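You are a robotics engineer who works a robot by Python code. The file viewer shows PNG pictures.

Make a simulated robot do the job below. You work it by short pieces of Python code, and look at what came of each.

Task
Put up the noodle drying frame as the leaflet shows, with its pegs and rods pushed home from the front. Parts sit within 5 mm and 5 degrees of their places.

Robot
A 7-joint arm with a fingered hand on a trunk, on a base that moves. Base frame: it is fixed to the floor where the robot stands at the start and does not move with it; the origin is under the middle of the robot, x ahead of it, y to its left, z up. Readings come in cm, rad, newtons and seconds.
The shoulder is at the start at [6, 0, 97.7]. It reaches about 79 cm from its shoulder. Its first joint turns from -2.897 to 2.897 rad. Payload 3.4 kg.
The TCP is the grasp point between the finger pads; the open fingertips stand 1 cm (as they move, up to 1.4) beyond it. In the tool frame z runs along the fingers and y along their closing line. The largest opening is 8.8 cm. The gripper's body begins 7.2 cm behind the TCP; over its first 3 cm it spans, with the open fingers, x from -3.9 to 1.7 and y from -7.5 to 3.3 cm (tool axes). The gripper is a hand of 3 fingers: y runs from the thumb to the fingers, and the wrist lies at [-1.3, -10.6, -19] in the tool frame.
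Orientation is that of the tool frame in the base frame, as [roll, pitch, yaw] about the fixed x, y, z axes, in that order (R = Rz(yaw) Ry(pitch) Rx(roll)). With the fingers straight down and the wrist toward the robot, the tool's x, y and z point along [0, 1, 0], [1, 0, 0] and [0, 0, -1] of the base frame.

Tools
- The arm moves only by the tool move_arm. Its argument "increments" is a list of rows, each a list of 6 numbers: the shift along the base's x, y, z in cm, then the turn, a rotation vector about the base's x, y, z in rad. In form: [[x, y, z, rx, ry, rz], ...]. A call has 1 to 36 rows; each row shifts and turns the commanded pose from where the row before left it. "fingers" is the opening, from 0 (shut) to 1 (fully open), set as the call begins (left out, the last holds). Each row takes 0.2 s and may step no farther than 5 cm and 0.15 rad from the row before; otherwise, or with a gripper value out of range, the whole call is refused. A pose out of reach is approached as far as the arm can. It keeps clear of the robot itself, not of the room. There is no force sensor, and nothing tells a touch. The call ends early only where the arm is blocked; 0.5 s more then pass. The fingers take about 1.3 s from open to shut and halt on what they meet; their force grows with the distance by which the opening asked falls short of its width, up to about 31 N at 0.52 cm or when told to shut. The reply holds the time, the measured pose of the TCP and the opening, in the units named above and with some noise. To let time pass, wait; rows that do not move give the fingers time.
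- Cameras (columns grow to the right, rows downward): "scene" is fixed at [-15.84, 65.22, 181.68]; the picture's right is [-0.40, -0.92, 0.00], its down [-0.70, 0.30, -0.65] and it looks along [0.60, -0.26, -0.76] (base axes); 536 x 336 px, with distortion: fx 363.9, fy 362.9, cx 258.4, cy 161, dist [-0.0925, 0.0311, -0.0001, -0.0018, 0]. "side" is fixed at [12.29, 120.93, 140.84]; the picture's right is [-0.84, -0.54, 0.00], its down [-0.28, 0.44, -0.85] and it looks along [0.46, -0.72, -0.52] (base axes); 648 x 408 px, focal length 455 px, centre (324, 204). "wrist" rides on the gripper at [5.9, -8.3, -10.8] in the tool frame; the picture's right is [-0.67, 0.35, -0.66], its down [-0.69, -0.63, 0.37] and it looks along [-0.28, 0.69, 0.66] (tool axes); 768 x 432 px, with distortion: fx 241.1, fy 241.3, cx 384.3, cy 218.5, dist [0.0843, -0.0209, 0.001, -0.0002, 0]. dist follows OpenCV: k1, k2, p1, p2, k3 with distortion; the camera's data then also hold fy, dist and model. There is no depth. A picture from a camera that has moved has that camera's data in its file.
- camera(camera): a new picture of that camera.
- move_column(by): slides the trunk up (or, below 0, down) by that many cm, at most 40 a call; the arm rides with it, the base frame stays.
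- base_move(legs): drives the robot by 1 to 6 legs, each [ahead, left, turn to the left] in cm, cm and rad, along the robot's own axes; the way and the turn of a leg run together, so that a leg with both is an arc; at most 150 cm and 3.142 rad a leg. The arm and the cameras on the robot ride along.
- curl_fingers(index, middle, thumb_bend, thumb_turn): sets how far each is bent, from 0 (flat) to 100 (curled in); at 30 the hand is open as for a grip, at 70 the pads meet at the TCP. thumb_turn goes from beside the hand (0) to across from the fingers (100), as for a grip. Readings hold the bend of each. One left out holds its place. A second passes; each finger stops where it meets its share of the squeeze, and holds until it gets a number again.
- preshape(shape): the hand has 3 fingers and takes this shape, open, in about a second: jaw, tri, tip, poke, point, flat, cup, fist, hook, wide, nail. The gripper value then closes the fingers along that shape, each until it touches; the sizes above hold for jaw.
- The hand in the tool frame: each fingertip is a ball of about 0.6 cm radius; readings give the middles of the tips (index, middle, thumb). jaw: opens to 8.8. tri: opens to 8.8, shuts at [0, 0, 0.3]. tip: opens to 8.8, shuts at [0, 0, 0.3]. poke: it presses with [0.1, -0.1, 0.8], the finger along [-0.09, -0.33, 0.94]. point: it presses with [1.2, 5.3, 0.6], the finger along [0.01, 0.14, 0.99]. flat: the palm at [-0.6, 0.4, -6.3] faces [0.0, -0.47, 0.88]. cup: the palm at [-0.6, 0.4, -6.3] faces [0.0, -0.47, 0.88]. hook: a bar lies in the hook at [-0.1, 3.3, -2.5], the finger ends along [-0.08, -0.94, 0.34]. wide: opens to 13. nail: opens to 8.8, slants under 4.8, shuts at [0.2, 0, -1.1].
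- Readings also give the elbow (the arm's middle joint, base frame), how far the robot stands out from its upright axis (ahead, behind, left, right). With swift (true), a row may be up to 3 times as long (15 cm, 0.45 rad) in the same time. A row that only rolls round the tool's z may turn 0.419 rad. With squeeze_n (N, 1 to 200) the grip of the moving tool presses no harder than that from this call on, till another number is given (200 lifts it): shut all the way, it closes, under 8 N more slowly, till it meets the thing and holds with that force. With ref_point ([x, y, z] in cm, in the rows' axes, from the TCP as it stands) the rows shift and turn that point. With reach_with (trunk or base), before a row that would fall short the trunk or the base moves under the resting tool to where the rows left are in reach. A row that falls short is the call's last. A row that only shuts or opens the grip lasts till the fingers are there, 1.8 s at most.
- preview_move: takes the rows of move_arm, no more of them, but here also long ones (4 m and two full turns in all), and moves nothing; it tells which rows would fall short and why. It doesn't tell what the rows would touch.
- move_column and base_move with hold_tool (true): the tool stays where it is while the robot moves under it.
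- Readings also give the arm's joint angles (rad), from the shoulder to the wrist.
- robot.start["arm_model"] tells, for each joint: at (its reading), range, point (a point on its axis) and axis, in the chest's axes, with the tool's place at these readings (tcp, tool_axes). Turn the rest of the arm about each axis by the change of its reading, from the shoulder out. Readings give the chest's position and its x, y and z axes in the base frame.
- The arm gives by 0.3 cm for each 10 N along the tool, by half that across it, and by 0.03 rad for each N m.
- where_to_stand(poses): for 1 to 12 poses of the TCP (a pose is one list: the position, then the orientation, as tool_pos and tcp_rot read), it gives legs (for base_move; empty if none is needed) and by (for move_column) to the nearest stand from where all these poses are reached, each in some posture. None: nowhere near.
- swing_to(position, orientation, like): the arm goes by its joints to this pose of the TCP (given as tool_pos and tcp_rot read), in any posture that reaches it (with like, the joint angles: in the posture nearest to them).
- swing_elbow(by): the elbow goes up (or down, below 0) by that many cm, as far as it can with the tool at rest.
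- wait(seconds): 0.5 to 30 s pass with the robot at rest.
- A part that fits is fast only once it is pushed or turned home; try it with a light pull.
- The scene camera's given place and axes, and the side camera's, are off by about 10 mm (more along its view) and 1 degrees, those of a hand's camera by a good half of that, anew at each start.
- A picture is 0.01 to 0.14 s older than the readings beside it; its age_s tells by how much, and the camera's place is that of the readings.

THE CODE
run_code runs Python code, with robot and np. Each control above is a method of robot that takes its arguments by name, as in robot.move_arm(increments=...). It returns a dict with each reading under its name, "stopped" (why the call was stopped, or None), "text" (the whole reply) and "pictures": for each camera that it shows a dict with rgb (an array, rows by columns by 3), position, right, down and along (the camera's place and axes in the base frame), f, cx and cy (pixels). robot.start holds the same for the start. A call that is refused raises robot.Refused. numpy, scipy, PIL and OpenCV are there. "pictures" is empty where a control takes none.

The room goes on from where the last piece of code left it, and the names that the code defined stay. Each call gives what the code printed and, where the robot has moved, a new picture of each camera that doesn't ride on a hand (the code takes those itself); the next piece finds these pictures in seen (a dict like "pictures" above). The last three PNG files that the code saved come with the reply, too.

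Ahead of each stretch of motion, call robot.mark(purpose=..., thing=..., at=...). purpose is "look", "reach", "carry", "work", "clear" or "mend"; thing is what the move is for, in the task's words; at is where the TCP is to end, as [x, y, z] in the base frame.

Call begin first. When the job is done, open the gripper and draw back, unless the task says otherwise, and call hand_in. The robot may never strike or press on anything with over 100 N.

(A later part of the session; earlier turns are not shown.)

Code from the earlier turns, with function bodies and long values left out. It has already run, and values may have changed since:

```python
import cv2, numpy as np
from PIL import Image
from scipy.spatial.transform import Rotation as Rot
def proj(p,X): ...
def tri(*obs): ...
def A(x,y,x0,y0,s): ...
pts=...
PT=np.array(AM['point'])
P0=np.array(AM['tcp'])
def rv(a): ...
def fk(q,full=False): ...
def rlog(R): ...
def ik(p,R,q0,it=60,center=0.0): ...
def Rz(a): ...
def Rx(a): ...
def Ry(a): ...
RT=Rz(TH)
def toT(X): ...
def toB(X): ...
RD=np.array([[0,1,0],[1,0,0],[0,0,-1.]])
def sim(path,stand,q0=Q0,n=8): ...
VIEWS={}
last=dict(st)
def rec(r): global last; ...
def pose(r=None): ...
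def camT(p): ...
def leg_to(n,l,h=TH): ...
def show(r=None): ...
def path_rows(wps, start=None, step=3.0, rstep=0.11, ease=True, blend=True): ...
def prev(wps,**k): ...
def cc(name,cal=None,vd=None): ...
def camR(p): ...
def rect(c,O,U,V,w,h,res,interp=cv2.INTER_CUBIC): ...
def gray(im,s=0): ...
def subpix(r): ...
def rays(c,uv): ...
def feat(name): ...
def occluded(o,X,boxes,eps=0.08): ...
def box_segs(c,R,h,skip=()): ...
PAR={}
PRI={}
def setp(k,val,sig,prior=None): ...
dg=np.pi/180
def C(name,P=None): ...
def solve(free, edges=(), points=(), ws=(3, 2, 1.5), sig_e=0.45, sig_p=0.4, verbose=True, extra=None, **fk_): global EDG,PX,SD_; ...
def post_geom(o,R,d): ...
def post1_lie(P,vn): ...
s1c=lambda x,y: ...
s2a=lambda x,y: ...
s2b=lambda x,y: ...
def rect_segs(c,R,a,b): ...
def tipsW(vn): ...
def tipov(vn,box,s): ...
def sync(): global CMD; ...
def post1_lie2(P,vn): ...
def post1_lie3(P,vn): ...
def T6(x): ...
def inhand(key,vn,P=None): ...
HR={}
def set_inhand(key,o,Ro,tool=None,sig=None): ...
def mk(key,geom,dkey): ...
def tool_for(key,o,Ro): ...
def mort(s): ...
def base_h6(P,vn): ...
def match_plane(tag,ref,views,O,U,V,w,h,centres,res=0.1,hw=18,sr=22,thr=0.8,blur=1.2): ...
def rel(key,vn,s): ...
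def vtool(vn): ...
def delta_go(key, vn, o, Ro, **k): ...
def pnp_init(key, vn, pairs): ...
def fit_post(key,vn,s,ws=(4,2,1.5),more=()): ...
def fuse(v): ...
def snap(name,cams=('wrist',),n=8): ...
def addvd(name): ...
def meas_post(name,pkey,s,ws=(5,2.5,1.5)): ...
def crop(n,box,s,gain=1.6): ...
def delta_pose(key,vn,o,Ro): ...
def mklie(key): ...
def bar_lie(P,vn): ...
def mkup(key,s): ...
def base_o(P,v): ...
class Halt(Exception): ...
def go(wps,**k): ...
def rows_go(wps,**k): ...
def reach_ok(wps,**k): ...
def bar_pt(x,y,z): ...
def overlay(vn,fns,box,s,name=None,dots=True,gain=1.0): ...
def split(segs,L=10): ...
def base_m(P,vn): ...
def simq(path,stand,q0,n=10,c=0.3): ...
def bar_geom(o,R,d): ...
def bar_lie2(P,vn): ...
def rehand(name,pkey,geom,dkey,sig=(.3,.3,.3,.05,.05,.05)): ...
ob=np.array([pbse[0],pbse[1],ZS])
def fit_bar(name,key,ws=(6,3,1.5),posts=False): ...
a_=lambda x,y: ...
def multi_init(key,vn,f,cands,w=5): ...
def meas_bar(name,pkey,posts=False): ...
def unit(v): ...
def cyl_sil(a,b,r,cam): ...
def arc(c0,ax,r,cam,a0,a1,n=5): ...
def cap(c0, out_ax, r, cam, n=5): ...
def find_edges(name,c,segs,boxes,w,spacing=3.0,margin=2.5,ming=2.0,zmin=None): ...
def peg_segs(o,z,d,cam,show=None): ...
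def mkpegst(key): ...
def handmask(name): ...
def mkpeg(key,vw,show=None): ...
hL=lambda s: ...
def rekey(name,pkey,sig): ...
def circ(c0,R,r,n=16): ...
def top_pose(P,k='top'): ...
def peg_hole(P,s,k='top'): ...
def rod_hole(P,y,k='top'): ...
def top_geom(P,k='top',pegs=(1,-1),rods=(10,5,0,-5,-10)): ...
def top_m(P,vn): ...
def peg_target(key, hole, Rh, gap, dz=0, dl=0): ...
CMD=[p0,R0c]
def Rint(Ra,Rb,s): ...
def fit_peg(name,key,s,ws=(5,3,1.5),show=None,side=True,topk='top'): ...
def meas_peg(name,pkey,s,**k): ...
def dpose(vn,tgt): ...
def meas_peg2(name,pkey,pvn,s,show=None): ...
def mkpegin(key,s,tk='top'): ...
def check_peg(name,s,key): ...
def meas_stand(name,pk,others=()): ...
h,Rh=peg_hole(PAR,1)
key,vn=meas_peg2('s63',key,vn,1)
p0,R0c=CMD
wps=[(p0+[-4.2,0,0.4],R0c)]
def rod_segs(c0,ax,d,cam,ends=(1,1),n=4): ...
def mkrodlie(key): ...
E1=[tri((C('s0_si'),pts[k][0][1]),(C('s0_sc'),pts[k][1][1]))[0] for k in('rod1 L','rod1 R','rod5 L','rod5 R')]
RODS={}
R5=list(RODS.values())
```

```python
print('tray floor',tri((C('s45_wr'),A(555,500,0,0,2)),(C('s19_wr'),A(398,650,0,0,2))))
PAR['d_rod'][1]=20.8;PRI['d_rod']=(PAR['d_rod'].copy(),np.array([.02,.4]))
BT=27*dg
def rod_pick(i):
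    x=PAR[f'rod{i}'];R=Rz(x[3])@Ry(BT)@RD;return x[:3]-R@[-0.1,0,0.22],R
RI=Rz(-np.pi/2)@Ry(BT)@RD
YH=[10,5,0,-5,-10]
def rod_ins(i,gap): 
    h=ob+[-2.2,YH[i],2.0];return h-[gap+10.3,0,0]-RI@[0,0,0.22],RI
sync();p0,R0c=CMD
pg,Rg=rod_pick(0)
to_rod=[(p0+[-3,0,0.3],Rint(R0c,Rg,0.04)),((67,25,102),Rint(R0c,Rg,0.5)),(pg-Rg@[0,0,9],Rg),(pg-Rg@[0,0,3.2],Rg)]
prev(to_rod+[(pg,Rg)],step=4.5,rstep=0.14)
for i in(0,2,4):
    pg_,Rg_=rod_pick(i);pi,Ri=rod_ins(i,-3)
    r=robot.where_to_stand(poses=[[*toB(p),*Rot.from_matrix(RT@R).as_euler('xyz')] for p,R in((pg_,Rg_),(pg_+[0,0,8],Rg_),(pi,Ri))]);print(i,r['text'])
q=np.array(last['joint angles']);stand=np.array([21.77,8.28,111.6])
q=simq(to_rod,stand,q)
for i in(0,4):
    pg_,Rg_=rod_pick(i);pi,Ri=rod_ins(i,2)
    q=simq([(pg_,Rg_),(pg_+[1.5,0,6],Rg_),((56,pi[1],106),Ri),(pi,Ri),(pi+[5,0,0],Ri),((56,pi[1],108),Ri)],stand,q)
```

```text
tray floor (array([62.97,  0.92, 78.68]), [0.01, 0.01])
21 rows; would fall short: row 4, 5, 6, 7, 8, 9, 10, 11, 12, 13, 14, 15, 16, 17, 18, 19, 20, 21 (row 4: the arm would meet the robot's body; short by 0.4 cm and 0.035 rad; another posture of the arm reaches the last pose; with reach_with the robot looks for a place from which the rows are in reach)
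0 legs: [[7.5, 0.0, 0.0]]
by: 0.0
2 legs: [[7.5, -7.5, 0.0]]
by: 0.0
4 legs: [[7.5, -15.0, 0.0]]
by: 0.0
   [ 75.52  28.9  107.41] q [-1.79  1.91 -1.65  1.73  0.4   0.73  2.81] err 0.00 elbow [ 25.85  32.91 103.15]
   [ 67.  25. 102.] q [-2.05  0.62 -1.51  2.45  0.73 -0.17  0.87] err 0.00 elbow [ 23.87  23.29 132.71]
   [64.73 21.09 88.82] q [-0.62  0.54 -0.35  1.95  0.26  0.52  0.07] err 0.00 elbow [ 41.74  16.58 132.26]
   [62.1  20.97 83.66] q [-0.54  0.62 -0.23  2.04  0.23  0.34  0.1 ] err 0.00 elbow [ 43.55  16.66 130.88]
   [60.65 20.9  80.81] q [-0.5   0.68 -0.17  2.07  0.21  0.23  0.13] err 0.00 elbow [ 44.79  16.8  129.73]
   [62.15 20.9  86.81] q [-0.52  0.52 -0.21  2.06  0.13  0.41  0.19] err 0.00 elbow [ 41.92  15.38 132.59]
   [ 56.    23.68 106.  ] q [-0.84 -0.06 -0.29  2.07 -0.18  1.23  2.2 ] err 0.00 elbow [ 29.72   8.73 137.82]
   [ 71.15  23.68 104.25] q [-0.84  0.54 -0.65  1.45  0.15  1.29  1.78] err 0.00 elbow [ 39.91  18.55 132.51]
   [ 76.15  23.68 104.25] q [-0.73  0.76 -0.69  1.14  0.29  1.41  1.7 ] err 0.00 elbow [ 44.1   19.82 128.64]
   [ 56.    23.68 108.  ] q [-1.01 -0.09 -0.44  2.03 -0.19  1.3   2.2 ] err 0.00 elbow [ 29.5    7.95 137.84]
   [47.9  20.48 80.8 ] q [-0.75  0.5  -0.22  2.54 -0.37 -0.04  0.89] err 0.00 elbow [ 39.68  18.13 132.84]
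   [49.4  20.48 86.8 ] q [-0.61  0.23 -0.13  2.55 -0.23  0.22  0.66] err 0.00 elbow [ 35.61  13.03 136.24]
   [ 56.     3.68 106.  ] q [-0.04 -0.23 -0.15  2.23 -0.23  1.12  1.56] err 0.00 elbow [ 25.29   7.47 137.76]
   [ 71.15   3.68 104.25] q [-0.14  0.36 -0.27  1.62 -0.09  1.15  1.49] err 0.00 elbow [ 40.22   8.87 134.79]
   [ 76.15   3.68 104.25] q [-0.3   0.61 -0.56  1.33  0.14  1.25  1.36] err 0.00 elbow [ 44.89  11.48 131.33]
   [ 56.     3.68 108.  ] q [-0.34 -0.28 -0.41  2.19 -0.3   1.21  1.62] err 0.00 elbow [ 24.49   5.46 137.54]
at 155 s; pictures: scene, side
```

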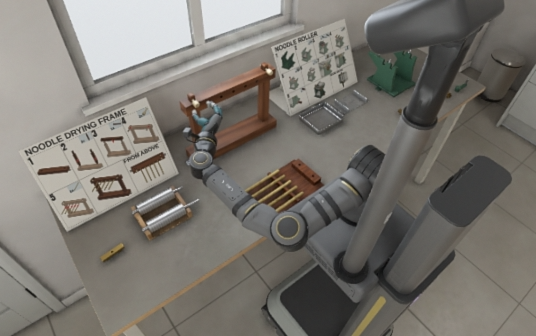

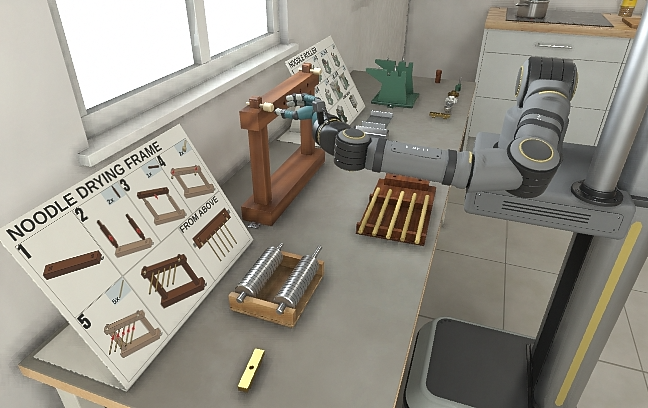

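```python
import inspect
snap('s65',('side','scene'))
a=VIEWS['s65_si']['rgb'];b=VIEWS['s65_sc']['rgb']
Image.fromarray(cv2.resize(np.clip(a,0,255).astype(np.uint8),None,fx=2,fy=2,interpolation=cv2.INTER_CUBIC)).save('a.png')
Image.fromarray(cv2.resize(np.clip(b,0,255).astype(np.uint8),None,fx=2.4,fy=2.4,interpolation=cv2.INTER_CUBIC)).save('b.png')
show();print(last['text'])
```

```text
stopped None t 154.7 T pos [ 78.52  28.9  107.11] rv vs RD [ 60.66 -74.45 -66.09] grip 3.8 q [-1.613, 1.906, -1.669, 1.536, 0.319, 0.813, 2.971] base [21.77  8.28] 0.237 chest z 111.63
time_s: 154.7
tool_pos: [70.01, 45.82, 107.11]
tcp_rot: [1.694, -1.425, 1.617]
grip_width: 3.8
shape: jaw
bend: [52.0, 52.0, 52.0, 100.0]
fingertips: [[0.48, 2.65, 0.35], [-0.98, 2.56, 0.43], [0.0, -2.65, 0.35]]
joint angles: [-1.613, 1.906, -1.669, 1.536, 0.319, 0.813, 2.971]
elbow: [21.59, 39.56, 103.46]
joints allow a turn about the tool's z of: [2.967, -0.873]
trunk travel left (down, up): [-59.0, 0.0]
robot x, y, heading: [19.35, 12.96, 0.237]
stands out: [58.5, 27.3, 36.5, 27.8]
chest position: [19.1, 13.29, 111.63]
chest axes: [[0.972, 0.235, 0.0005], [-0.235, 0.972, -0.0013], [-0.0008, 0.0012, 1.0]]
at 155 s; pictures: a.png, b.png
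```

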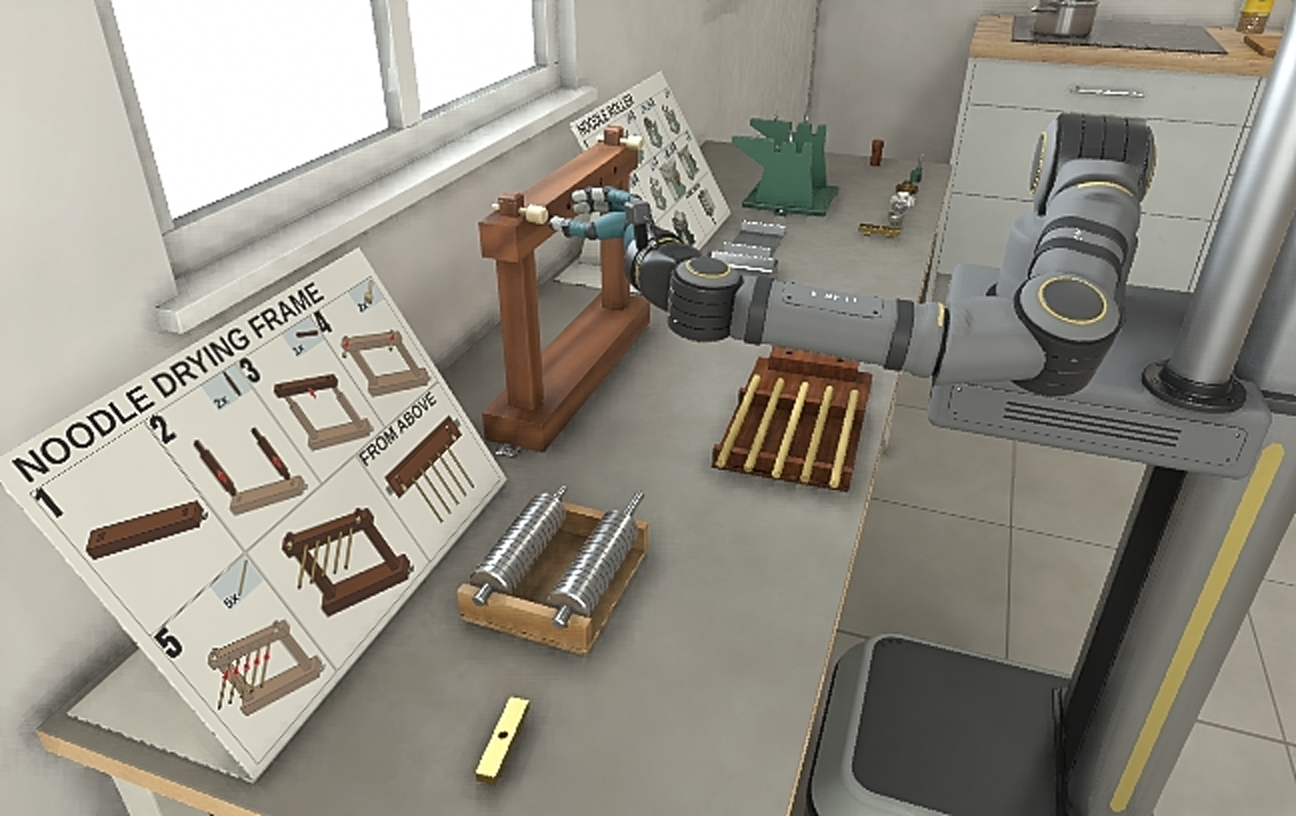

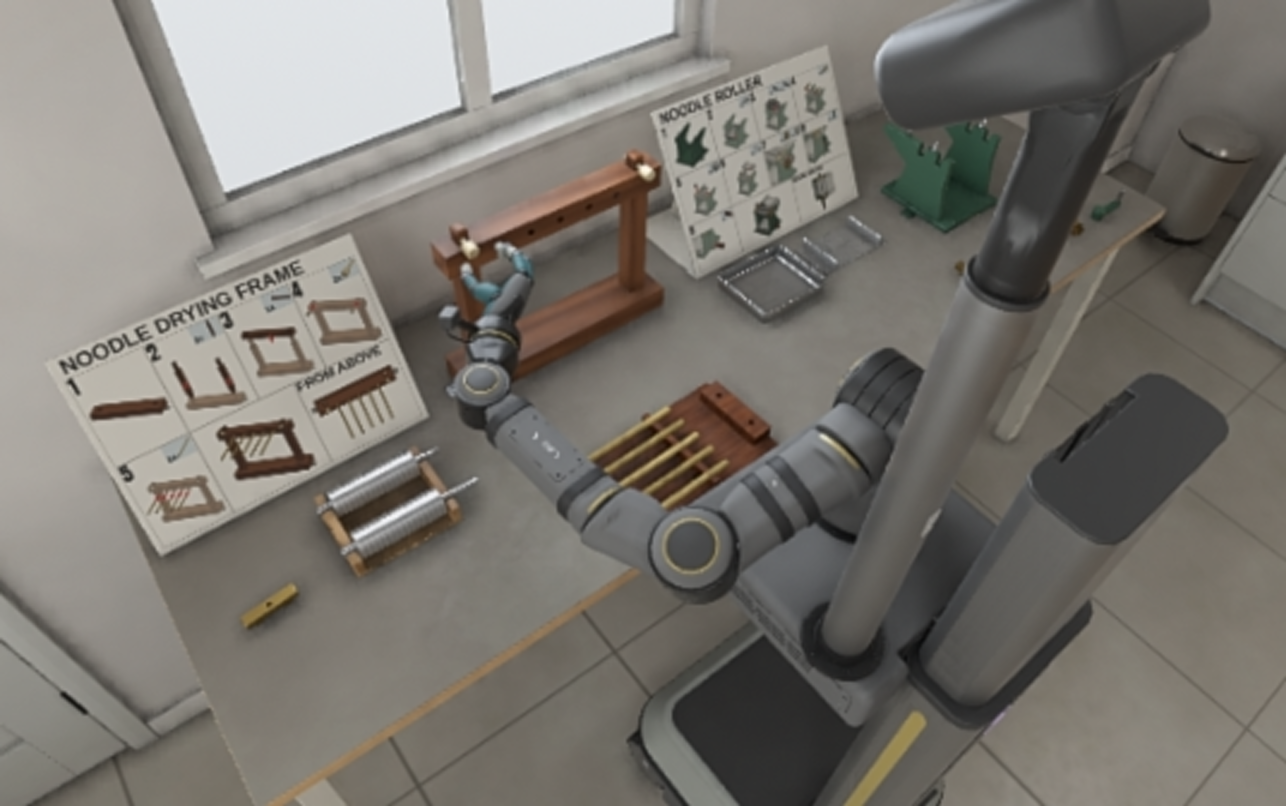

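```python
np.set_printoptions(precision=2,suppress=True)
stand=np.array([21.77,8.28,111.63]);
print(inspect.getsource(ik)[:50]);print(PT,P0)
q=np.array(last['joint angles']);print(fk(q,True)[0],fk(q,True)[2])
pg_,Rg_=rod_pick(0)
A=(CMD[0]+[-2,0,0.3],CMD[1])
ap=pg_-Rg_[:,2]*3.2;ap2=pg_-Rg_[:,2]*9
for name,w in {
 'turn first':[(CMD[0]+[-1.5,0,1],CMD[1]),((74,26,110),Rint(CMD[1],Rg_,.5)),((69,22,102),Rint(CMD[1],Rg_,.9)),(ap2,Rg_),(ap,Rg_)],
 'turn first2':[((76,27,109),Rint(CMD[1],Rg_,.2)),((73,24,106),Rint(CMD[1],Rg_,.6)),((69,22,98),Rint(CMD[1],Rg_,.95)),(ap2,Rg_),(ap,Rg_)],
 'right':[((76,24,108),Rint(CMD[1],Rg_,.2)),((72,18,103),Rint(CMD[1],Rg_,.6)),((68,19,96),Rint(CMD[1],Rg_,.95)),(ap2,Rg_),(ap,Rg_)],
 }.items():
    print(name);r=prev(w,step=3.5,rstep=.13);print(r['text'])
```

```text
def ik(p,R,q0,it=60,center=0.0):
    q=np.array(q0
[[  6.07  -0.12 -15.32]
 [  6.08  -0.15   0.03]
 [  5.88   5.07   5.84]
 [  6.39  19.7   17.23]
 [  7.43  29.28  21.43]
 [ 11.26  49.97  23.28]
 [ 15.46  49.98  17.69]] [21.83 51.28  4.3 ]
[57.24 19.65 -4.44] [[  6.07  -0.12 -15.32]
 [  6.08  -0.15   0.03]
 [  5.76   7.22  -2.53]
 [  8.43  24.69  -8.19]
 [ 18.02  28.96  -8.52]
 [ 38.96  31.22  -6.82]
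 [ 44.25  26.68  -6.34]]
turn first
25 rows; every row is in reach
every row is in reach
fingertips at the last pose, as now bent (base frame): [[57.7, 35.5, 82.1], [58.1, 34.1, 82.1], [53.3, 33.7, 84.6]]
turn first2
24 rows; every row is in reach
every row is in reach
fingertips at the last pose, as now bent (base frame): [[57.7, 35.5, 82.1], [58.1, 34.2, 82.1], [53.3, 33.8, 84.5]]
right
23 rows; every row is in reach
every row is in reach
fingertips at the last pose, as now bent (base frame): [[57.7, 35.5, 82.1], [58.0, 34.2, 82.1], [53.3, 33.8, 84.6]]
at 155 s; pictures: scene, side
```

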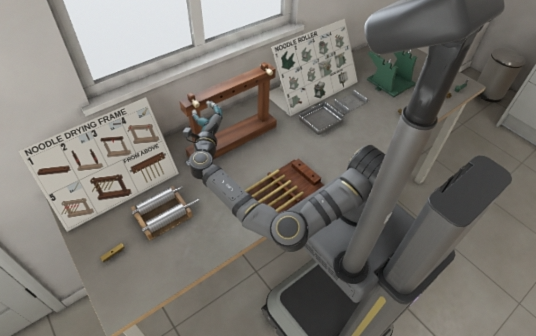

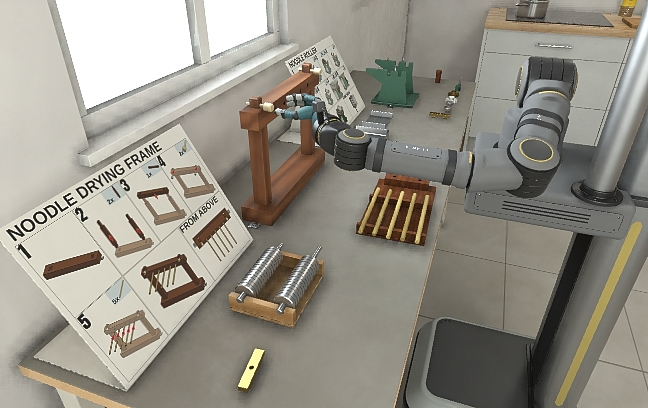

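```python
w=[((76,27,109),Rint(CMD[1],Rg_,.2)),((73,24,106),Rint(CMD[1],Rg_,.6)),((68.5,22,97),Rint(CMD[1],Rg_,.95)),(ap2,Rg_),(ap,Rg_)]
reach_ok(w,step=3.5,rstep=.13)
robot.mark(purpose='reach',thing='first rod',at=toB(pg_).tolist())
go(w,step=3.5,rstep=.13,fingers=0.28)
snap('s66',('wrist','side','scene'))
overlay('s66_wr',RODS,(0,0,768,432),2,'a.png',dots=False)
print(last['fingertips'],last['elbow'])
```

```text
24 rows; every row is in reach
stopped None t 160.0 T pos [62.11 21.   83.66] rv vs RD [-0.96 26.38  2.58] grip 2.51 q [-0.51, 0.618, -0.213, 2.044, 0.197, 0.321, 0.127] base [21.77  8.28] 0.237 chest z 111.63
   meas-cmd [0.01 0.03 0.  ] [-0.31 -0.63  0.05]
Traceback (most recent call last):
  File "code92", line 6, in <module>
    overlay('s66_wr',RODS,(0,0,768,432),2,'a.png',dots=False)
    ~~~~~~~^^^^^^^^^^^^^^^^^^^^^^^^^^^^^^^^^^^^^^^^^^^^^^^^^^
  File "code45", line 7, in overlay
    segs,boxes=fn(PAR,vn)
               ~~^^^^^^^^
TypeError: 'int' object is not callable
at 160 s; pictures: scene, side
```

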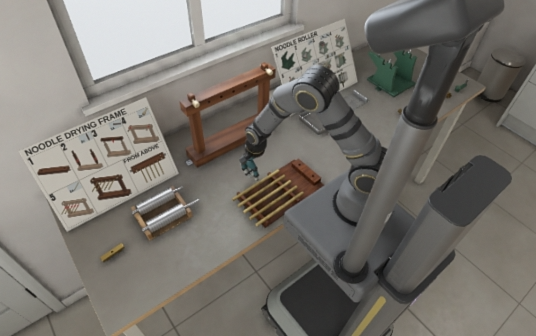

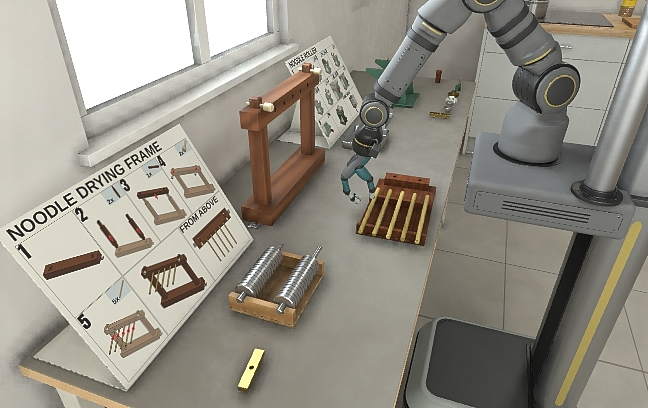

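```python
RL=[RODS[i] for i in range(5)]
overlay('s66_wr',RL,(0,0,768,432),2,'a.png',dots=False)
print(last['fingertips'],last['elbow'])
```

```text
[[0.51, 1.72, 0.39], [-0.93, 1.83, 0.31], [0.03, -1.84, 0.2]] [38.6, 26.06, 131.15]
at 160 s; pictures: a.png
```

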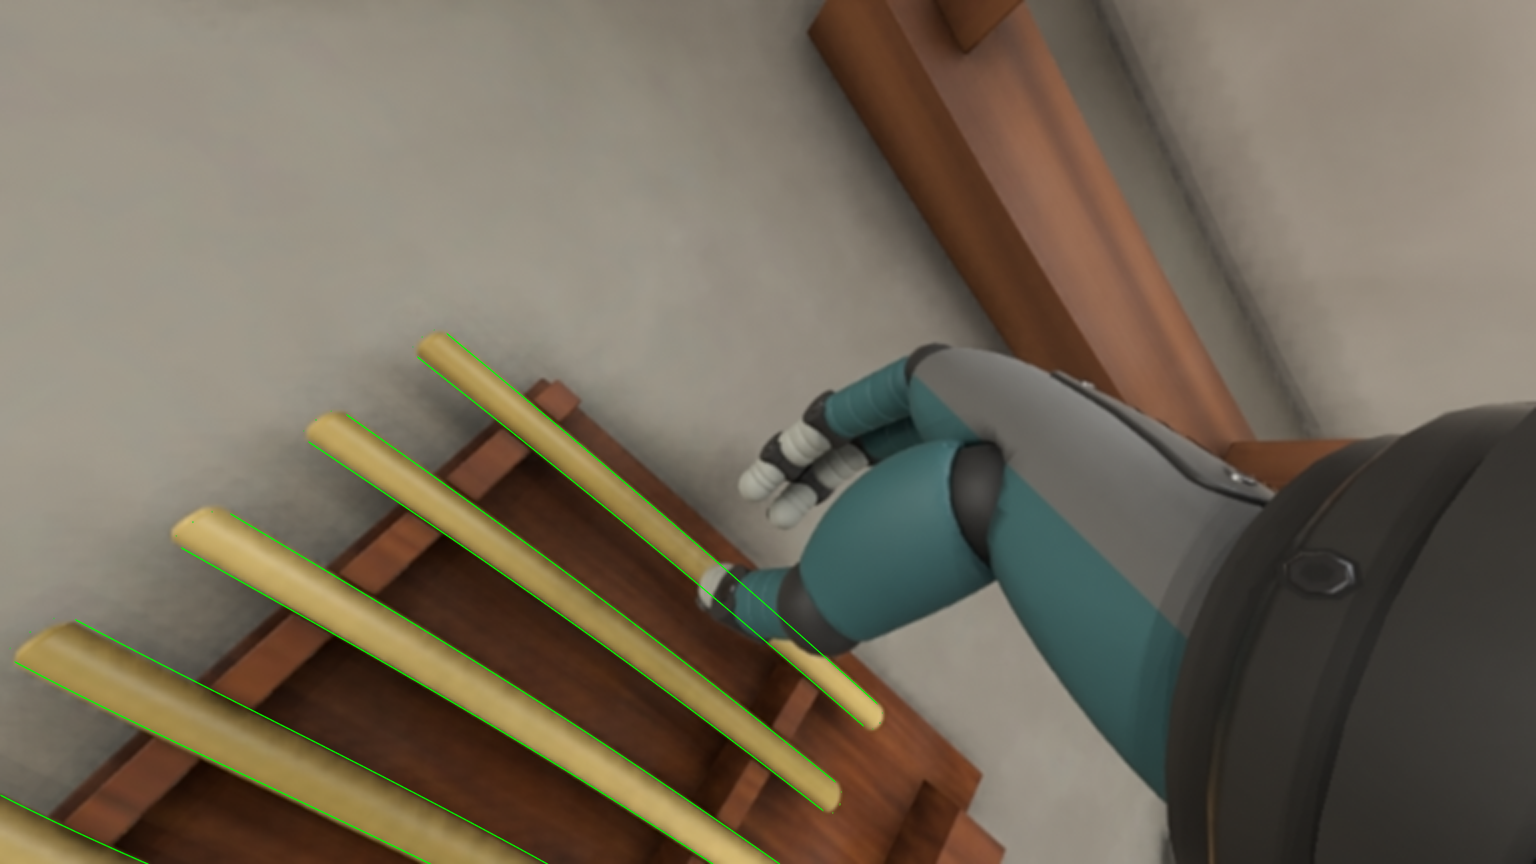

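```python
print([ (k,PRI[k]) for k in ['rod0','vd_s66_wr']])
ims=[]
for box in [(195,155,255,200),(140,195,200,240),(75,240,135,285),(400,335,460,380),(380,375,440,420)]:
    x0,y0,x1,y1=box
    ims.append(cv2.resize(np.clip(VIEWS['s66_wr']['rgb'][y0:y1,x0:x1]*1.2,0,255).astype(np.uint8),None,fx=8,fy=8,interpolation=cv2.INTER_CUBIC))
ims.append(np.zeros_like(ims[0]))
Image.fromarray(np.vstack([np.hstack(ims[:3]),np.hstack(ims[3:])])).save('a.png')
```

```text
[('rod0', (array([60.64, 20.6 , 80.52,  0.04]), array([1.  , 1.  , 0.5 , 0.05]))), ('vd_s66_wr', (array([0., 0., 0., 0., 0., 0.]), array([0.05, 0.05, 0.05, 0.  , 0.  , 0.  ])))]
at 160 s; pictures: a.png
```

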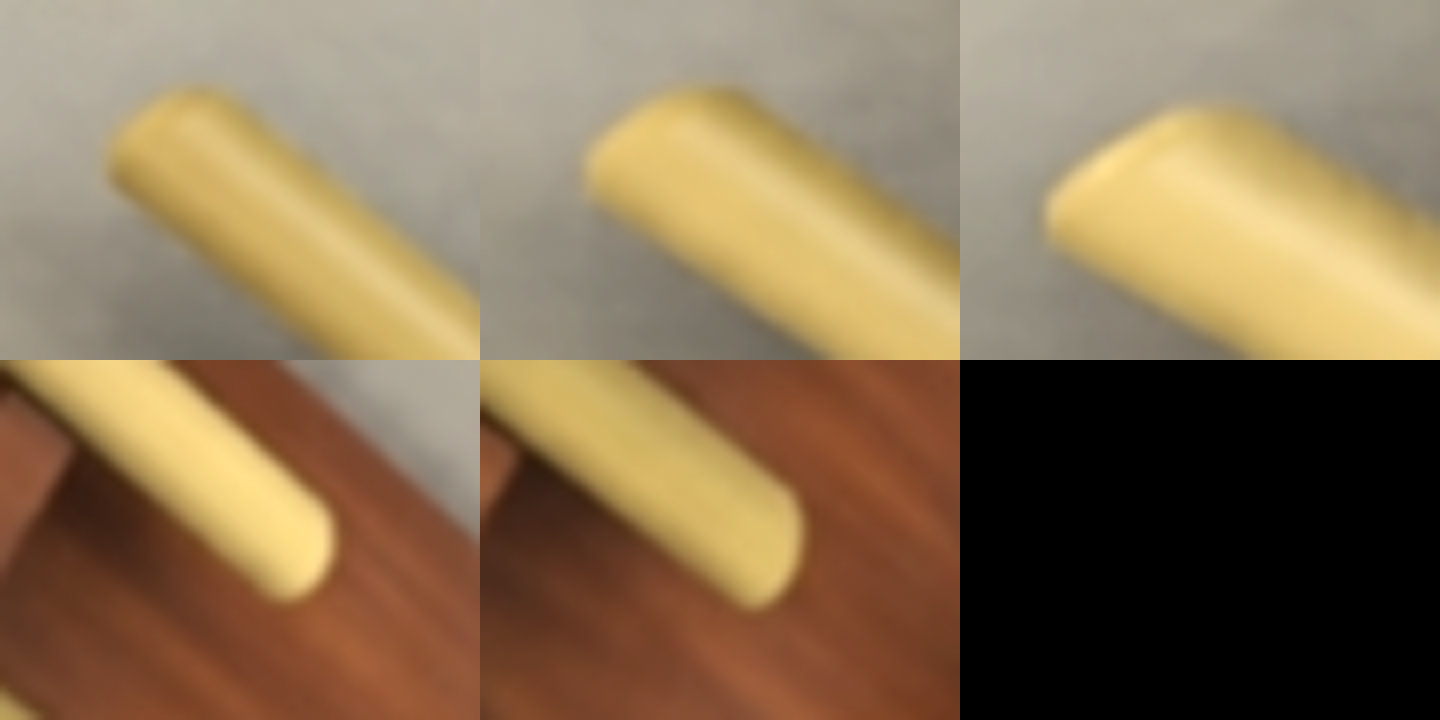

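```python
setp('d_rod2',[0.5,20.85,0.15],np.array([0.02,0.4,0.05]))
def endarc(e,ax,d,cam,span=45,n=5):
    # outline of a chamfered end at e with outward axis ax
    v=unit(e-cam);ca=abs(v@ax)
    if ca<0.69: return cap2(e,ax,d[0]-d[2],cam,span,n)
    return cap2(e-ax*d[2],ax,d[0],cam,span,n)
def cap2(c0,ax,r,cam,span,n):
    return arc(c0,ax,r,cam,180-span,180+span,n) if (cam-c0)@ax>0 else arc(c0,ax,r,cam,-span,span,n)
def rod2(tip,ax,d,cam,rng=((0.35,20.5),),ends=(1,1),near=None):
    s=[]
    for a,b in rng:
        m=max(1,int(np.ceil((b-a)/4)))
        for i in range(m): s+=cyl_sil(tip-ax*(a+(b-a)*i/m),tip-ax*(a+(b-a)*(i+1)/m),d[0],cam)
    if ends[0]: s+=cap2(tip,ax,d[0]-d[2],cam,45,5) if near is None or near else cap2(tip-ax*d[2],ax,d[0],cam,45,5)
    if ends[1]: s+=cap2(tip-ax*d[1],-ax,d[0]-d[2],cam,45,5)
    return s
def mkrodlie2(key,rng=((0.35,20.5),)):
    def f(P,vn):
        x=P[key];ax=Rz(x[3])@np.array([0,1.,0]);d=P['d_rod2']
        return rod2(x[:3]+ax*d[1]/2,ax,d,C(vn,P)['position'],rng),[]
    f.__name__=key;return f
print([(v,f.__name__) for v,f in E1][:40], len(E1))
RL2=[mkrodlie2(f'rod{i}') for i in range(5)]
r0w=mkrodlie2('rod0',((0.35,8),(15.5,20.5)))
PRI['vd_s66_wr']=(np.zeros(6),np.array([.1,.1,.1,.0015,.0015,.0015]))
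vs=sorted({v for v,f in E1});print(vs)
```

```text
Traceback (most recent call last):
  File "code95", line 22, in <module>
    print([(v,f.__name__) for v,f in E1][:40], len(E1))
                              ^^^
ValueError: too many values to unpack (expected 2)
at 160 s; pictures: none, as the robot has not moved
```

```python
print(type(E1),str(E1)[:300])
print([k for k in VIEWS if k.endswith('_wr')])
RL2=[mkrodlie2(f'rod{i}') for i in range(5)]
r0w=mkrodlie2('rod0',((0.35,8),(15.5,20.5)))
PRI['vd_s66_wr']=(np.zeros(6),np.array([.1,.1,.1,.0015,.0015,.0015]))
# which wrist views see rod ends
for vn in [k for k in VIEWS if k.endswith('_wr')]:
    c=C(vn);n=0
    for i in range(5):
        x=PAR[f'rod{i}']
        for s_ in(1,-1):
            X=(x[:3]+s_*Rz(x[3])@[0,10.4,0])[None];cm=(X-c['position'])@c['R']
            if cm[0,2]>2 and np.hypot(*cm[0,:2])<1.7*cm[0,2]:
                u=proj(c,X)[0];n+= (5<u[0]<560)and(5<u[1]<427)
    if n>=6: print(vn,n,np.linalg.norm(c['position']-PAR['rod2'][:3]).round(1),end='; ')
```

```text
<class 'list'> [array([60.22, 30.85, 80.35]), array([61.06, 10.36, 80.69]), array([47.31, 30.45, 80.57]), array([48.24,  9.8 , 80.63])]
['s0_wr', 's1_wr', 's2_wr', 's3_wr', 's4_wr', 's5_wr', 's6_wr', 's7_wr', 's8_wr', 's9_wr', 's10_wr', 's11_wr', 's12_wr', 's13_wr', 's14_wr', 's15_wr', 's16_wr', 's17_wr', 's18_wr', 's19_wr', 's20_wr', 's21_wr', 's22_wr', 's23_wr', 's24_wr', 's25_wr', 's26_wr', 's27_wr', 's28_wr', 's29_wr', 's30_wr', 's31_wr', 's32_wr', 's33_wr', 's34_wr', 's35_wr', 's36_wr', 's37_wr', 's38_wr', 's39_wr', 's40_wr', 's41_wr', 's42_wr', 's43_wr', 's44_wr', 's45_wr', 's46_wr', 's47_wr', 's48_wr', 's49_wr', 's50_wr', 's51_wr', 's52_wr', 's53_wr', 's54_wr', 's55_wr', 's56_wr', 's57_wr', 's58_wr', 's59_wr', 's60_wr', 's61_wr', 's62_wr',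 's63_wr', 's64_wr', 's66_wr']
s0_wr 10 54.1; s1_wr 8 69.5; s66_wr 6 18.8;
at 160 s; pictures: none, as the robot has not moved
```

```python
for i in range(5):
    x=PAR[f'rod{i}'].copy();PRI[f'rod{i}']=(np.r_[x[:2],80.63,x[3]],np.array([.3,.3,.05,.02]))
ed=[('s66_wr',r0w)]+[('s66_wr',RL2[i]) for i in range(1,5)]+[(v,f) for v in('s66_si','s66_sc','s0_wr') for f in RL2]
solve([f'rod{i}' for i in range(5)]+['d_rod2','vd_s66_wr'],edges=ed,ws=(4,2,1.5),margin=1.0,spacing=3,verbose=2)
overlay('s66_wr',[r0w]+RL2[1:],(0,140,480,432),3,'a.png',dots=True)
```

```text
s66_wr:rod0 n91 0.20; s66_wr:rod1 n174 0.11; s66_wr:rod2 n153 0.18; s66_wr:rod3 n91 0.20; s66_wr:rod4 n11 0.12; s66_si:rod0 n38 0.25; s66_si:rod1 n38 0.22; s66_si:rod2 n38 0.20; s66_si:rod3 n38 0.25; s66_si:rod4 n38 0.20; s66_sc:rod0 n46 0.18; s66_sc:rod1 n46 0.24; s66_sc:rod2 n46 0.21; s66_sc:rod3 n46 0.22; s66_sc:rod4 n46 0.20; s0_wr:rod0 n5 0.23; s0_wr:rod3 n5 0.31; s0_wr:rod4 n15 0.54
rod0 [60.62 20.8  80.65  0.05] +- [0.01 0.03 0.02 0.  ]
rod1 [57.43 20.65 80.66  0.05] +- [0.01 0.03 0.02 0.  ]
rod2 [54.23 20.51 80.64  0.05] +- [0.01 0.03 0.03 0.  ]
rod3 [51.05 20.36 80.65  0.05] +- [0.01 0.03 0.02 0.  ]
rod4 [47.83 20.17 80.59  0.05] +- [0.02 0.04 0.02 0.  ]
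d_rod2 [ 0.5  20.77  0.05] +- [0.   0.05 0.02]
vd_s66_wr [0.05 0.05 0.04 0.08 0.03 0.04] +- [0.01 0.03 0.03 0.08 0.08 0.06]
at 160 s; pictures: a.png
```

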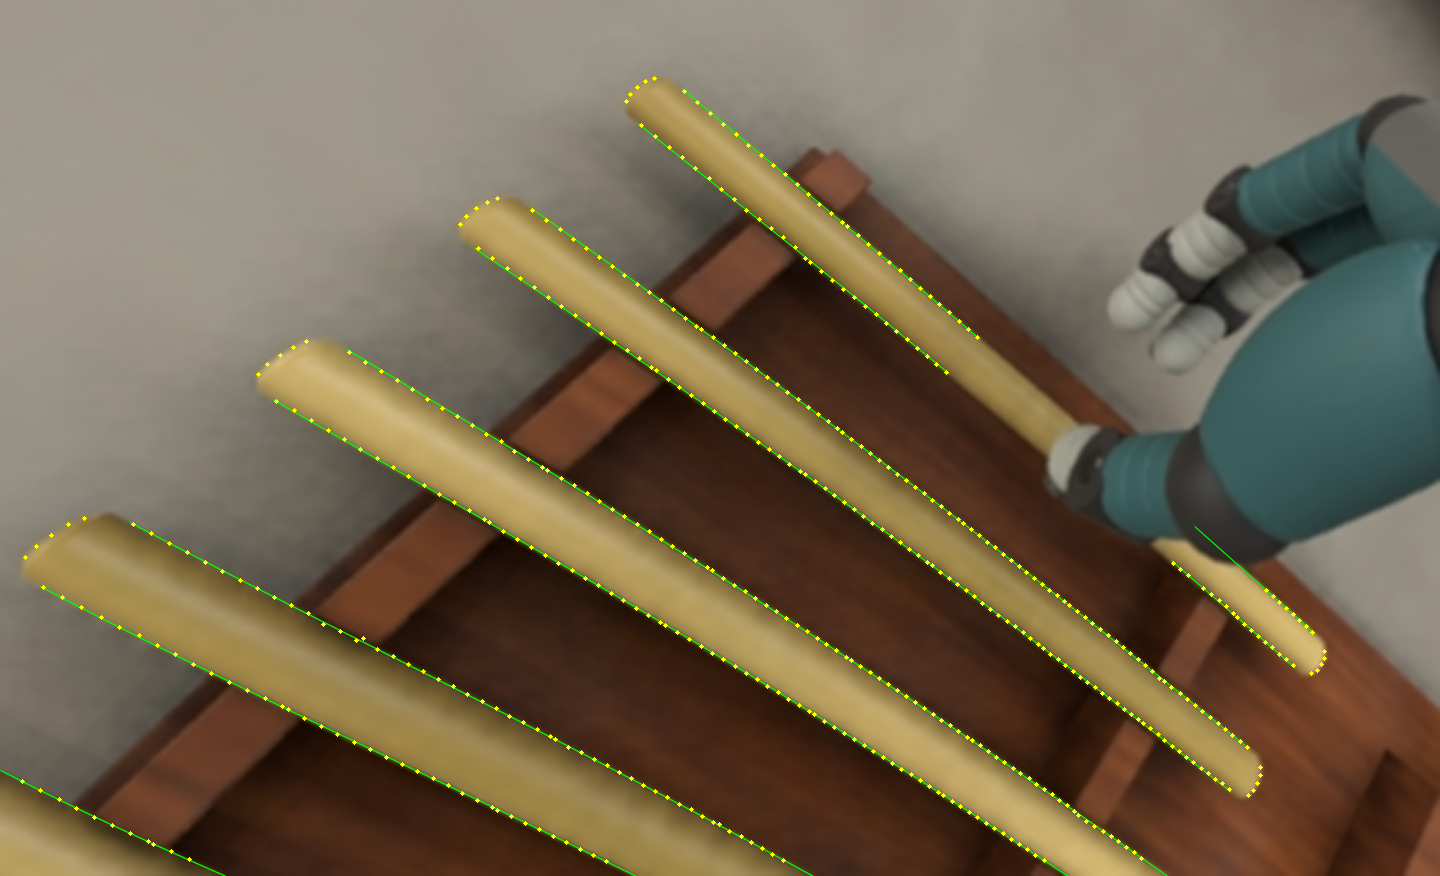

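```python
PAR['rod4'][2]=80.65
pg_,Rg_=rod_pick(0)
tg=dpose('s66_wr',(pg_,Rg_));print(tg[0]-pg_,np.degrees(rlog(tg[1]@Rg_.T)))
go([tg],step=1.0)
rows_go([CMD],fingers=0.0,squeeze_n=12)
snap('s67',('wrist','side','scene'))
print(last['fingertips'])
overlay('s67_wr',[r0w]+RL2[1:],(0,60,560,432),2.5,'a.png',dots=False)
```

```text
[-0.01 -0.11 -0.05] [ 0.23  0.6  -0.09]
stopped None t 161.5 T pos [60.75 21.13 80.74] rv vs RD [-0.47 27.13  2.7 ] grip 2.51 q [-0.468, 0.689, -0.159, 2.065, 0.222, 0.237, 0.106] base [21.77  8.28] 0.237 chest z 111.63
   meas-cmd [ 0.05  0.34 -0.05] [-0.07 -0.45  0.1 ]
stopped None t 163.2 T pos [60.73 21.17 80.72] rv vs RD [-0.45 27.31  2.59] grip 0.42 q [-0.471, 0.689, -0.161, 2.065, 0.222, 0.237, 0.108] base [21.77  8.28] 0.237 chest z 111.63
   meas-cmd [ 0.03  0.38 -0.07] [-0.08 -0.28 -0.01]
[[0.54, 0.71, 0.31], [-1.01, 0.74, 0.35], [-0.01, -0.97, 0.24]]
at 163 s; pictures: scene, side, a.png
```

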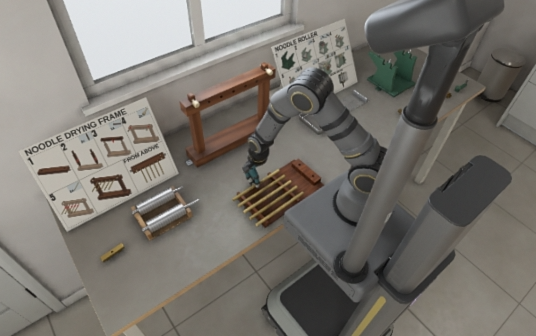

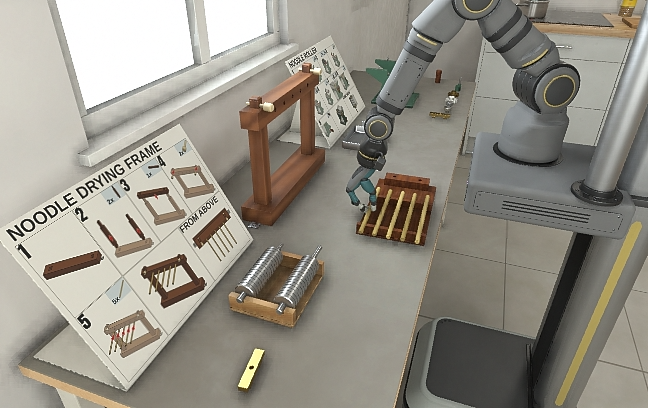

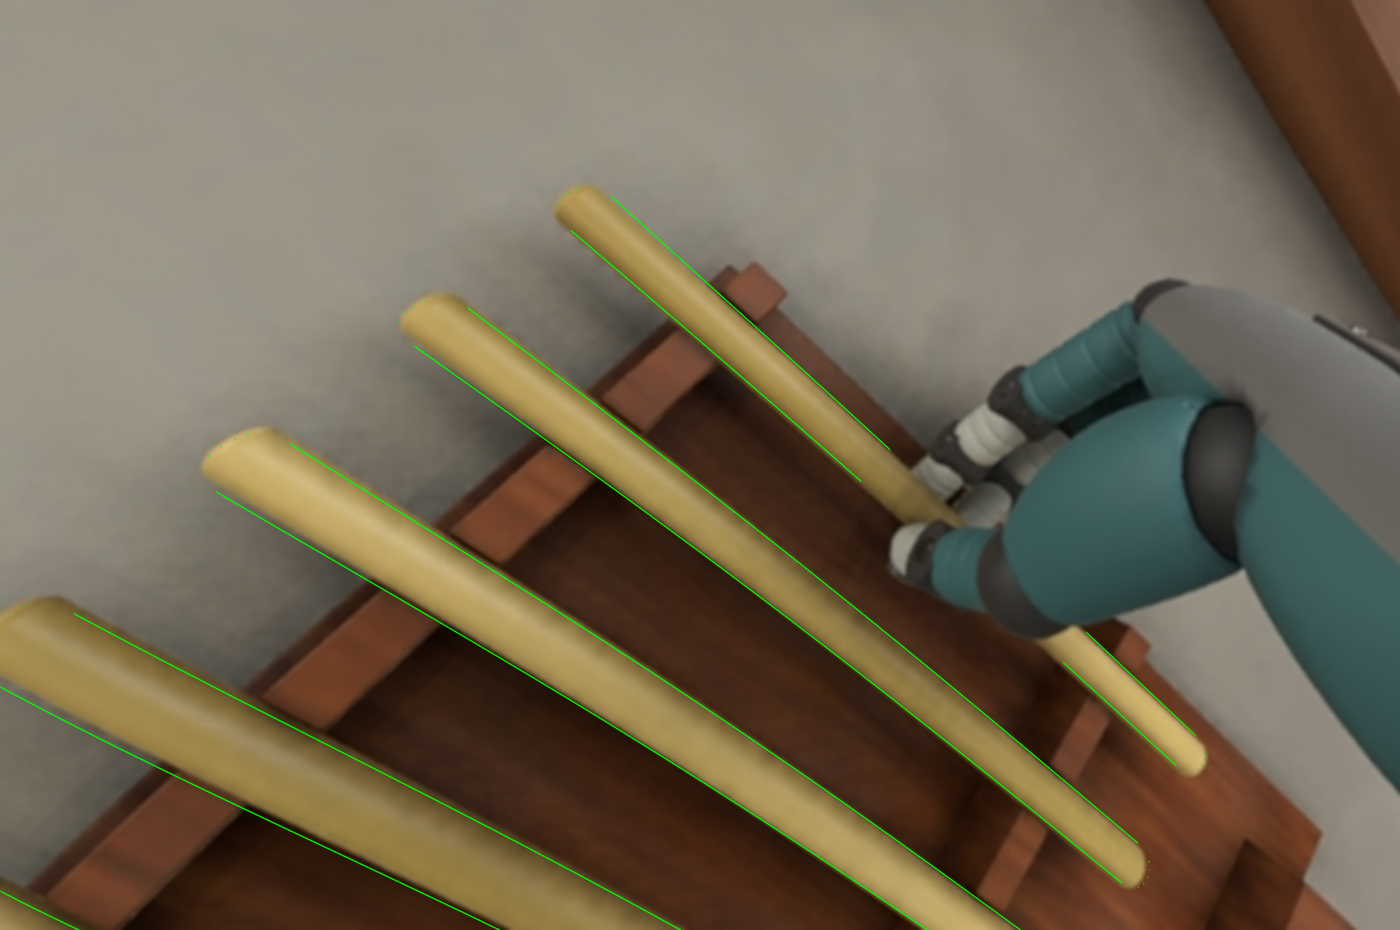

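```python
PRI['vd_s67_wr']=(np.zeros(6),np.array([.15,.15,.15,.002,.002,.002]))
solve(['vd_s67_wr'],edges=[('s67_wr',RL2[i]) for i in range(1,5)],ws=(5,3,1.5),margin=1.0,spacing=3,verbose=2)
def mkrodh(key,vw,rng=((0.35,8.2),(16.5,20.5)),ends=(1,1),rng_other=((0.35,8.5),(12.5,20.5))):
    def f(P,vn):
        o,R=inhand(key,vw,P)
        return rod2(o,R[:,2],P['d_rod2'],C(vn,P)['position'],rng if vn.endswith('_wr') else rng_other,ends),[]
    f.__name__=key;return f
def rod_frame(ax):
    z=unit(ax);x=unit(np.cross([0,0,1.],z));return np.c_[x,np.cross(z,x),z]
x=PAR['rod0'];ax=Rz(x[3])@np.array([0,1.,0])
set_inhand('hs67',x[:3]+ax*PAR['d_rod2'][1]/2,rod_frame(ax),vtool('s67_wr'),np.array([.15,.3,.3,1e-4,.03,.03]))
f=mkrodh('hs67','s67_wr')
solve(['hs67'],edges=[('s67_wr',f),('s67_si',f),('s67_sc',f)],ws=(4,2,1.5),margin=1.0,spacing=2,verbose=2)
def rod_in_tool(key):
    x=PAR[key];a=(rv(x[3:])@HR[key])[:,2];t=(x[0]+0.1)/a[0]
    print('tip in tool',x[:3],'axis',a,'at the pinch',x[:3]-a*t)
rod_in_tool('hs67')
Image.fromarray(np.hstack([overlay('s67_wr',[f],(320,210,440,330),7,dots=False,gain=1.2),crop('s67_si',(340,180,400,240),14,1.2)])).save('a.png')
```

```text
s67_wr:rod1 n178 0.15; s67_wr:rod2 n142 0.26; s67_wr:rod3 n76 0.30; s67_wr:rod4 n3 1.05
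vd_s67_wr [ 0.01 -0.03  0.05  0.12  0.22  0.32] +- [0.   0.01 0.01 0.06 0.08 0.02]
s67_wr:hs67 n92 0.18; s67_si:hs67 n43 0.25; s67_sc:hs67 n45 0.22
hs67 [10.09 -0.06  0.15  0.   -0.47  0.01] +- [0.01 0.03 0.04 0.01 0.13 0.1 ]
tip in tool [10.09 -0.06  0.15] axis [1.   0.01 0.01] at the pinch [-0.1  -0.12  0.05]
at 163 s; pictures: a.png
```

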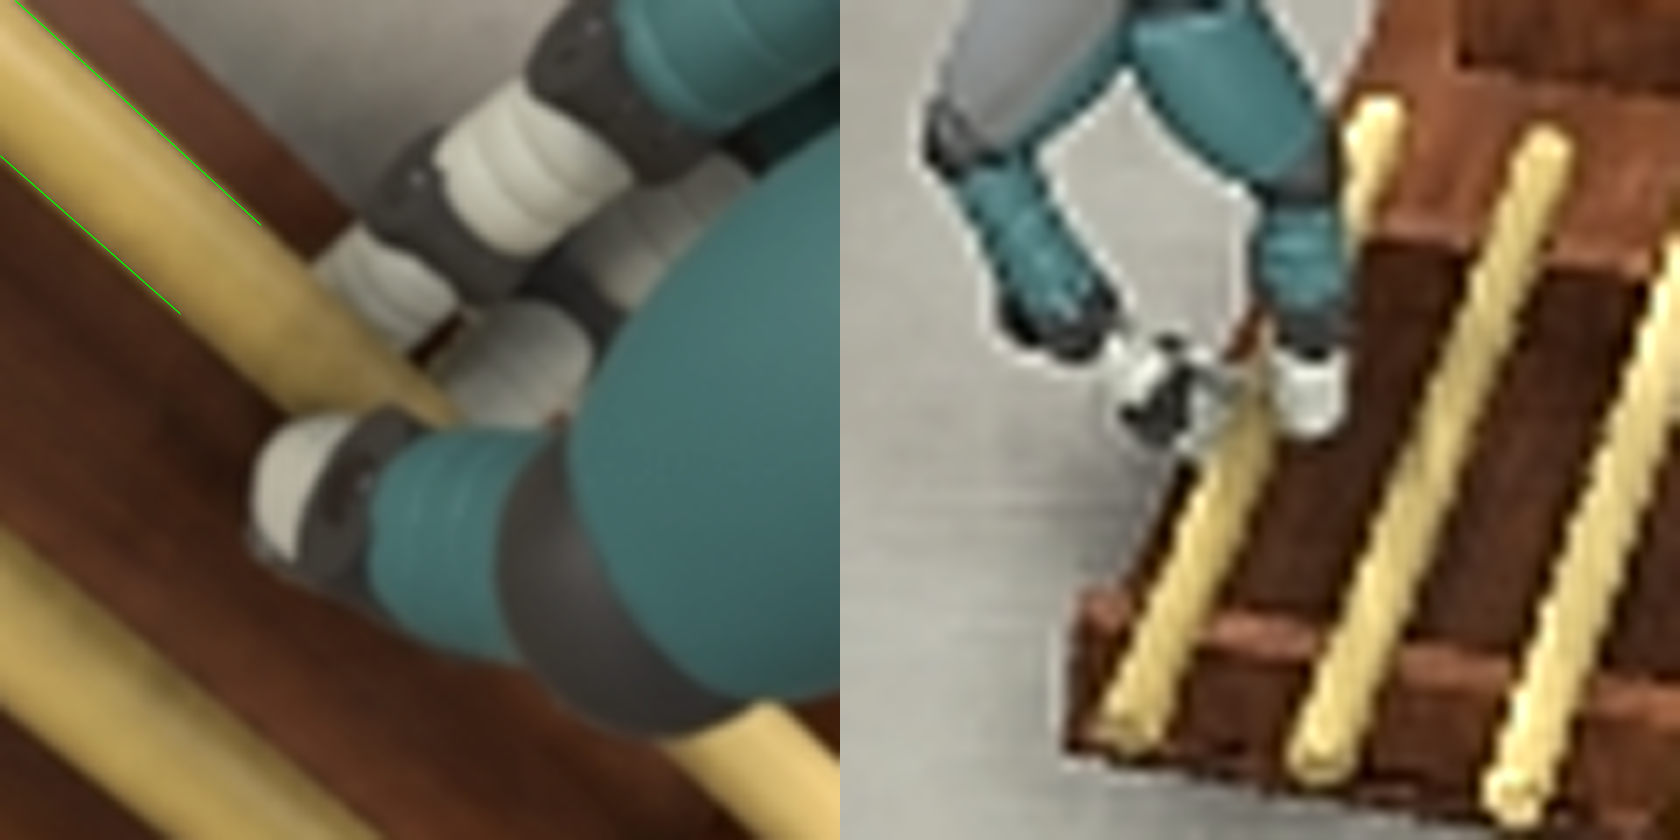

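```python
def rod_tgt(key,i,gap,k='top',dz=0,dl=0):
    h,Rh=rod_hole(PAR,YH[i],k);x=PAR[key];a=(rv(x[3:])@HR[key])[:,2]
    # smallest turn from RI that lays the rod along the hole
    u=RI@a;v=Rh[:,0];cr=np.cross(u,v);R=rv(unit(cr)*np.arcsin(np.linalg.norm(cr)))@RI
    return h-v*gap+[0,dl,dz]-R@x[:3],R
ph,Rh_=rod_tgt('hs67',0,2.0);print(ph,np.degrees(rlog(Rh_@RI.T)))
p0,R0c=CMD
w=[(p0+[0,0,2.5],R0c),(p0+[0.5,0.3,7],Rint(R0c,Rh_,.12)),((64.5,23,100),Rint(R0c,Rh_,.85)),(ph+[-3.5,0,-0.3],Rh_),(ph,Rh_)]
reach_ok(w+[(ph+[6,0,0],Rh_)],step=3,rstep=.13)
_=simq([w[2],w[4],(ph+[6,0,0],Rh_)],stand,last['joint angles'])
```

```text
[ 71.41  23.62 103.85] [-0.   -1.42  0.05]
18 rows; every row is in reach
   [ 64.5  23.  100. ] q [-1.08  0.35 -0.76  1.89  0.07  1.    1.64] err 0.00 elbow [ 35.27  16.86 135.3 ]
   [ 71.41  23.62 103.85] q [-0.95  0.58 -0.8   1.48  0.24  1.26  1.73] err 0.00 elbow [ 39.39  19.92 132.1 ]
   [ 77.41  23.62 103.85] q [-0.71  0.8  -0.7   1.1   0.31  1.39  1.7 ] err 0.00 elbow [ 44.78  19.9  127.94]
at 163 s; pictures: scene, side
```

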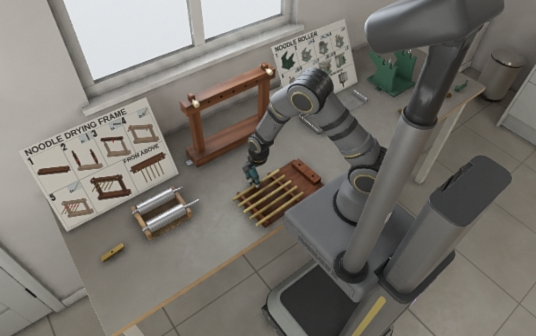

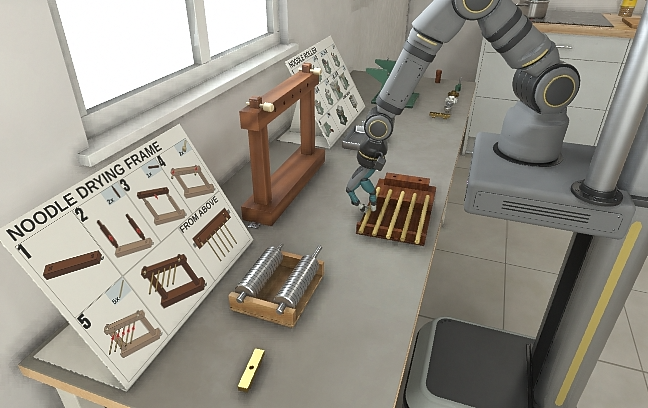

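```python
robot.mark(purpose='carry',thing='first rod',at=toB(ph+[5.3,0,0]).tolist())
rows_go([(p0+[0,0,0.7],R0c),(p0+[0,0,2.0],R0c)]) if False else None
w=[(p0+[0,0,3],R0c),(p0+[0.5,0.3,7],Rint(R0c,Rh_,.12)),((64.5,23,100),Rint(R0c,Rh_,.85)),(ph+[-3.5,0,-0.2],Rh_),(ph,Rh_)]
go(w,step=2.6,rstep=.13)
snap('s68',('wrist','side','scene'))
key=rekey('s68','hs67',[.1,.1,.1,.03,.03,1e-4]);f=mkrodh(key,'s68_wr')
overlay('s68_wr',[f,top_m],(0,0,768,432),2,'a.png',dots=False)
```

```text
stopped None t 167.1 T pos [ 71.4   23.77 103.67] rv vs RD [ 21.48  19.87 -87.84] grip 0.35 q [-0.93, 0.6, -0.808, 1.47, 0.25, 1.264, 1.714] base [21.77  8.28] 0.237 chest z 111.61
   meas-cmd [-0.01  0.15 -0.18] [-0.61  0.33  0.11]
at 167 s; pictures: scene, side, a.png
```

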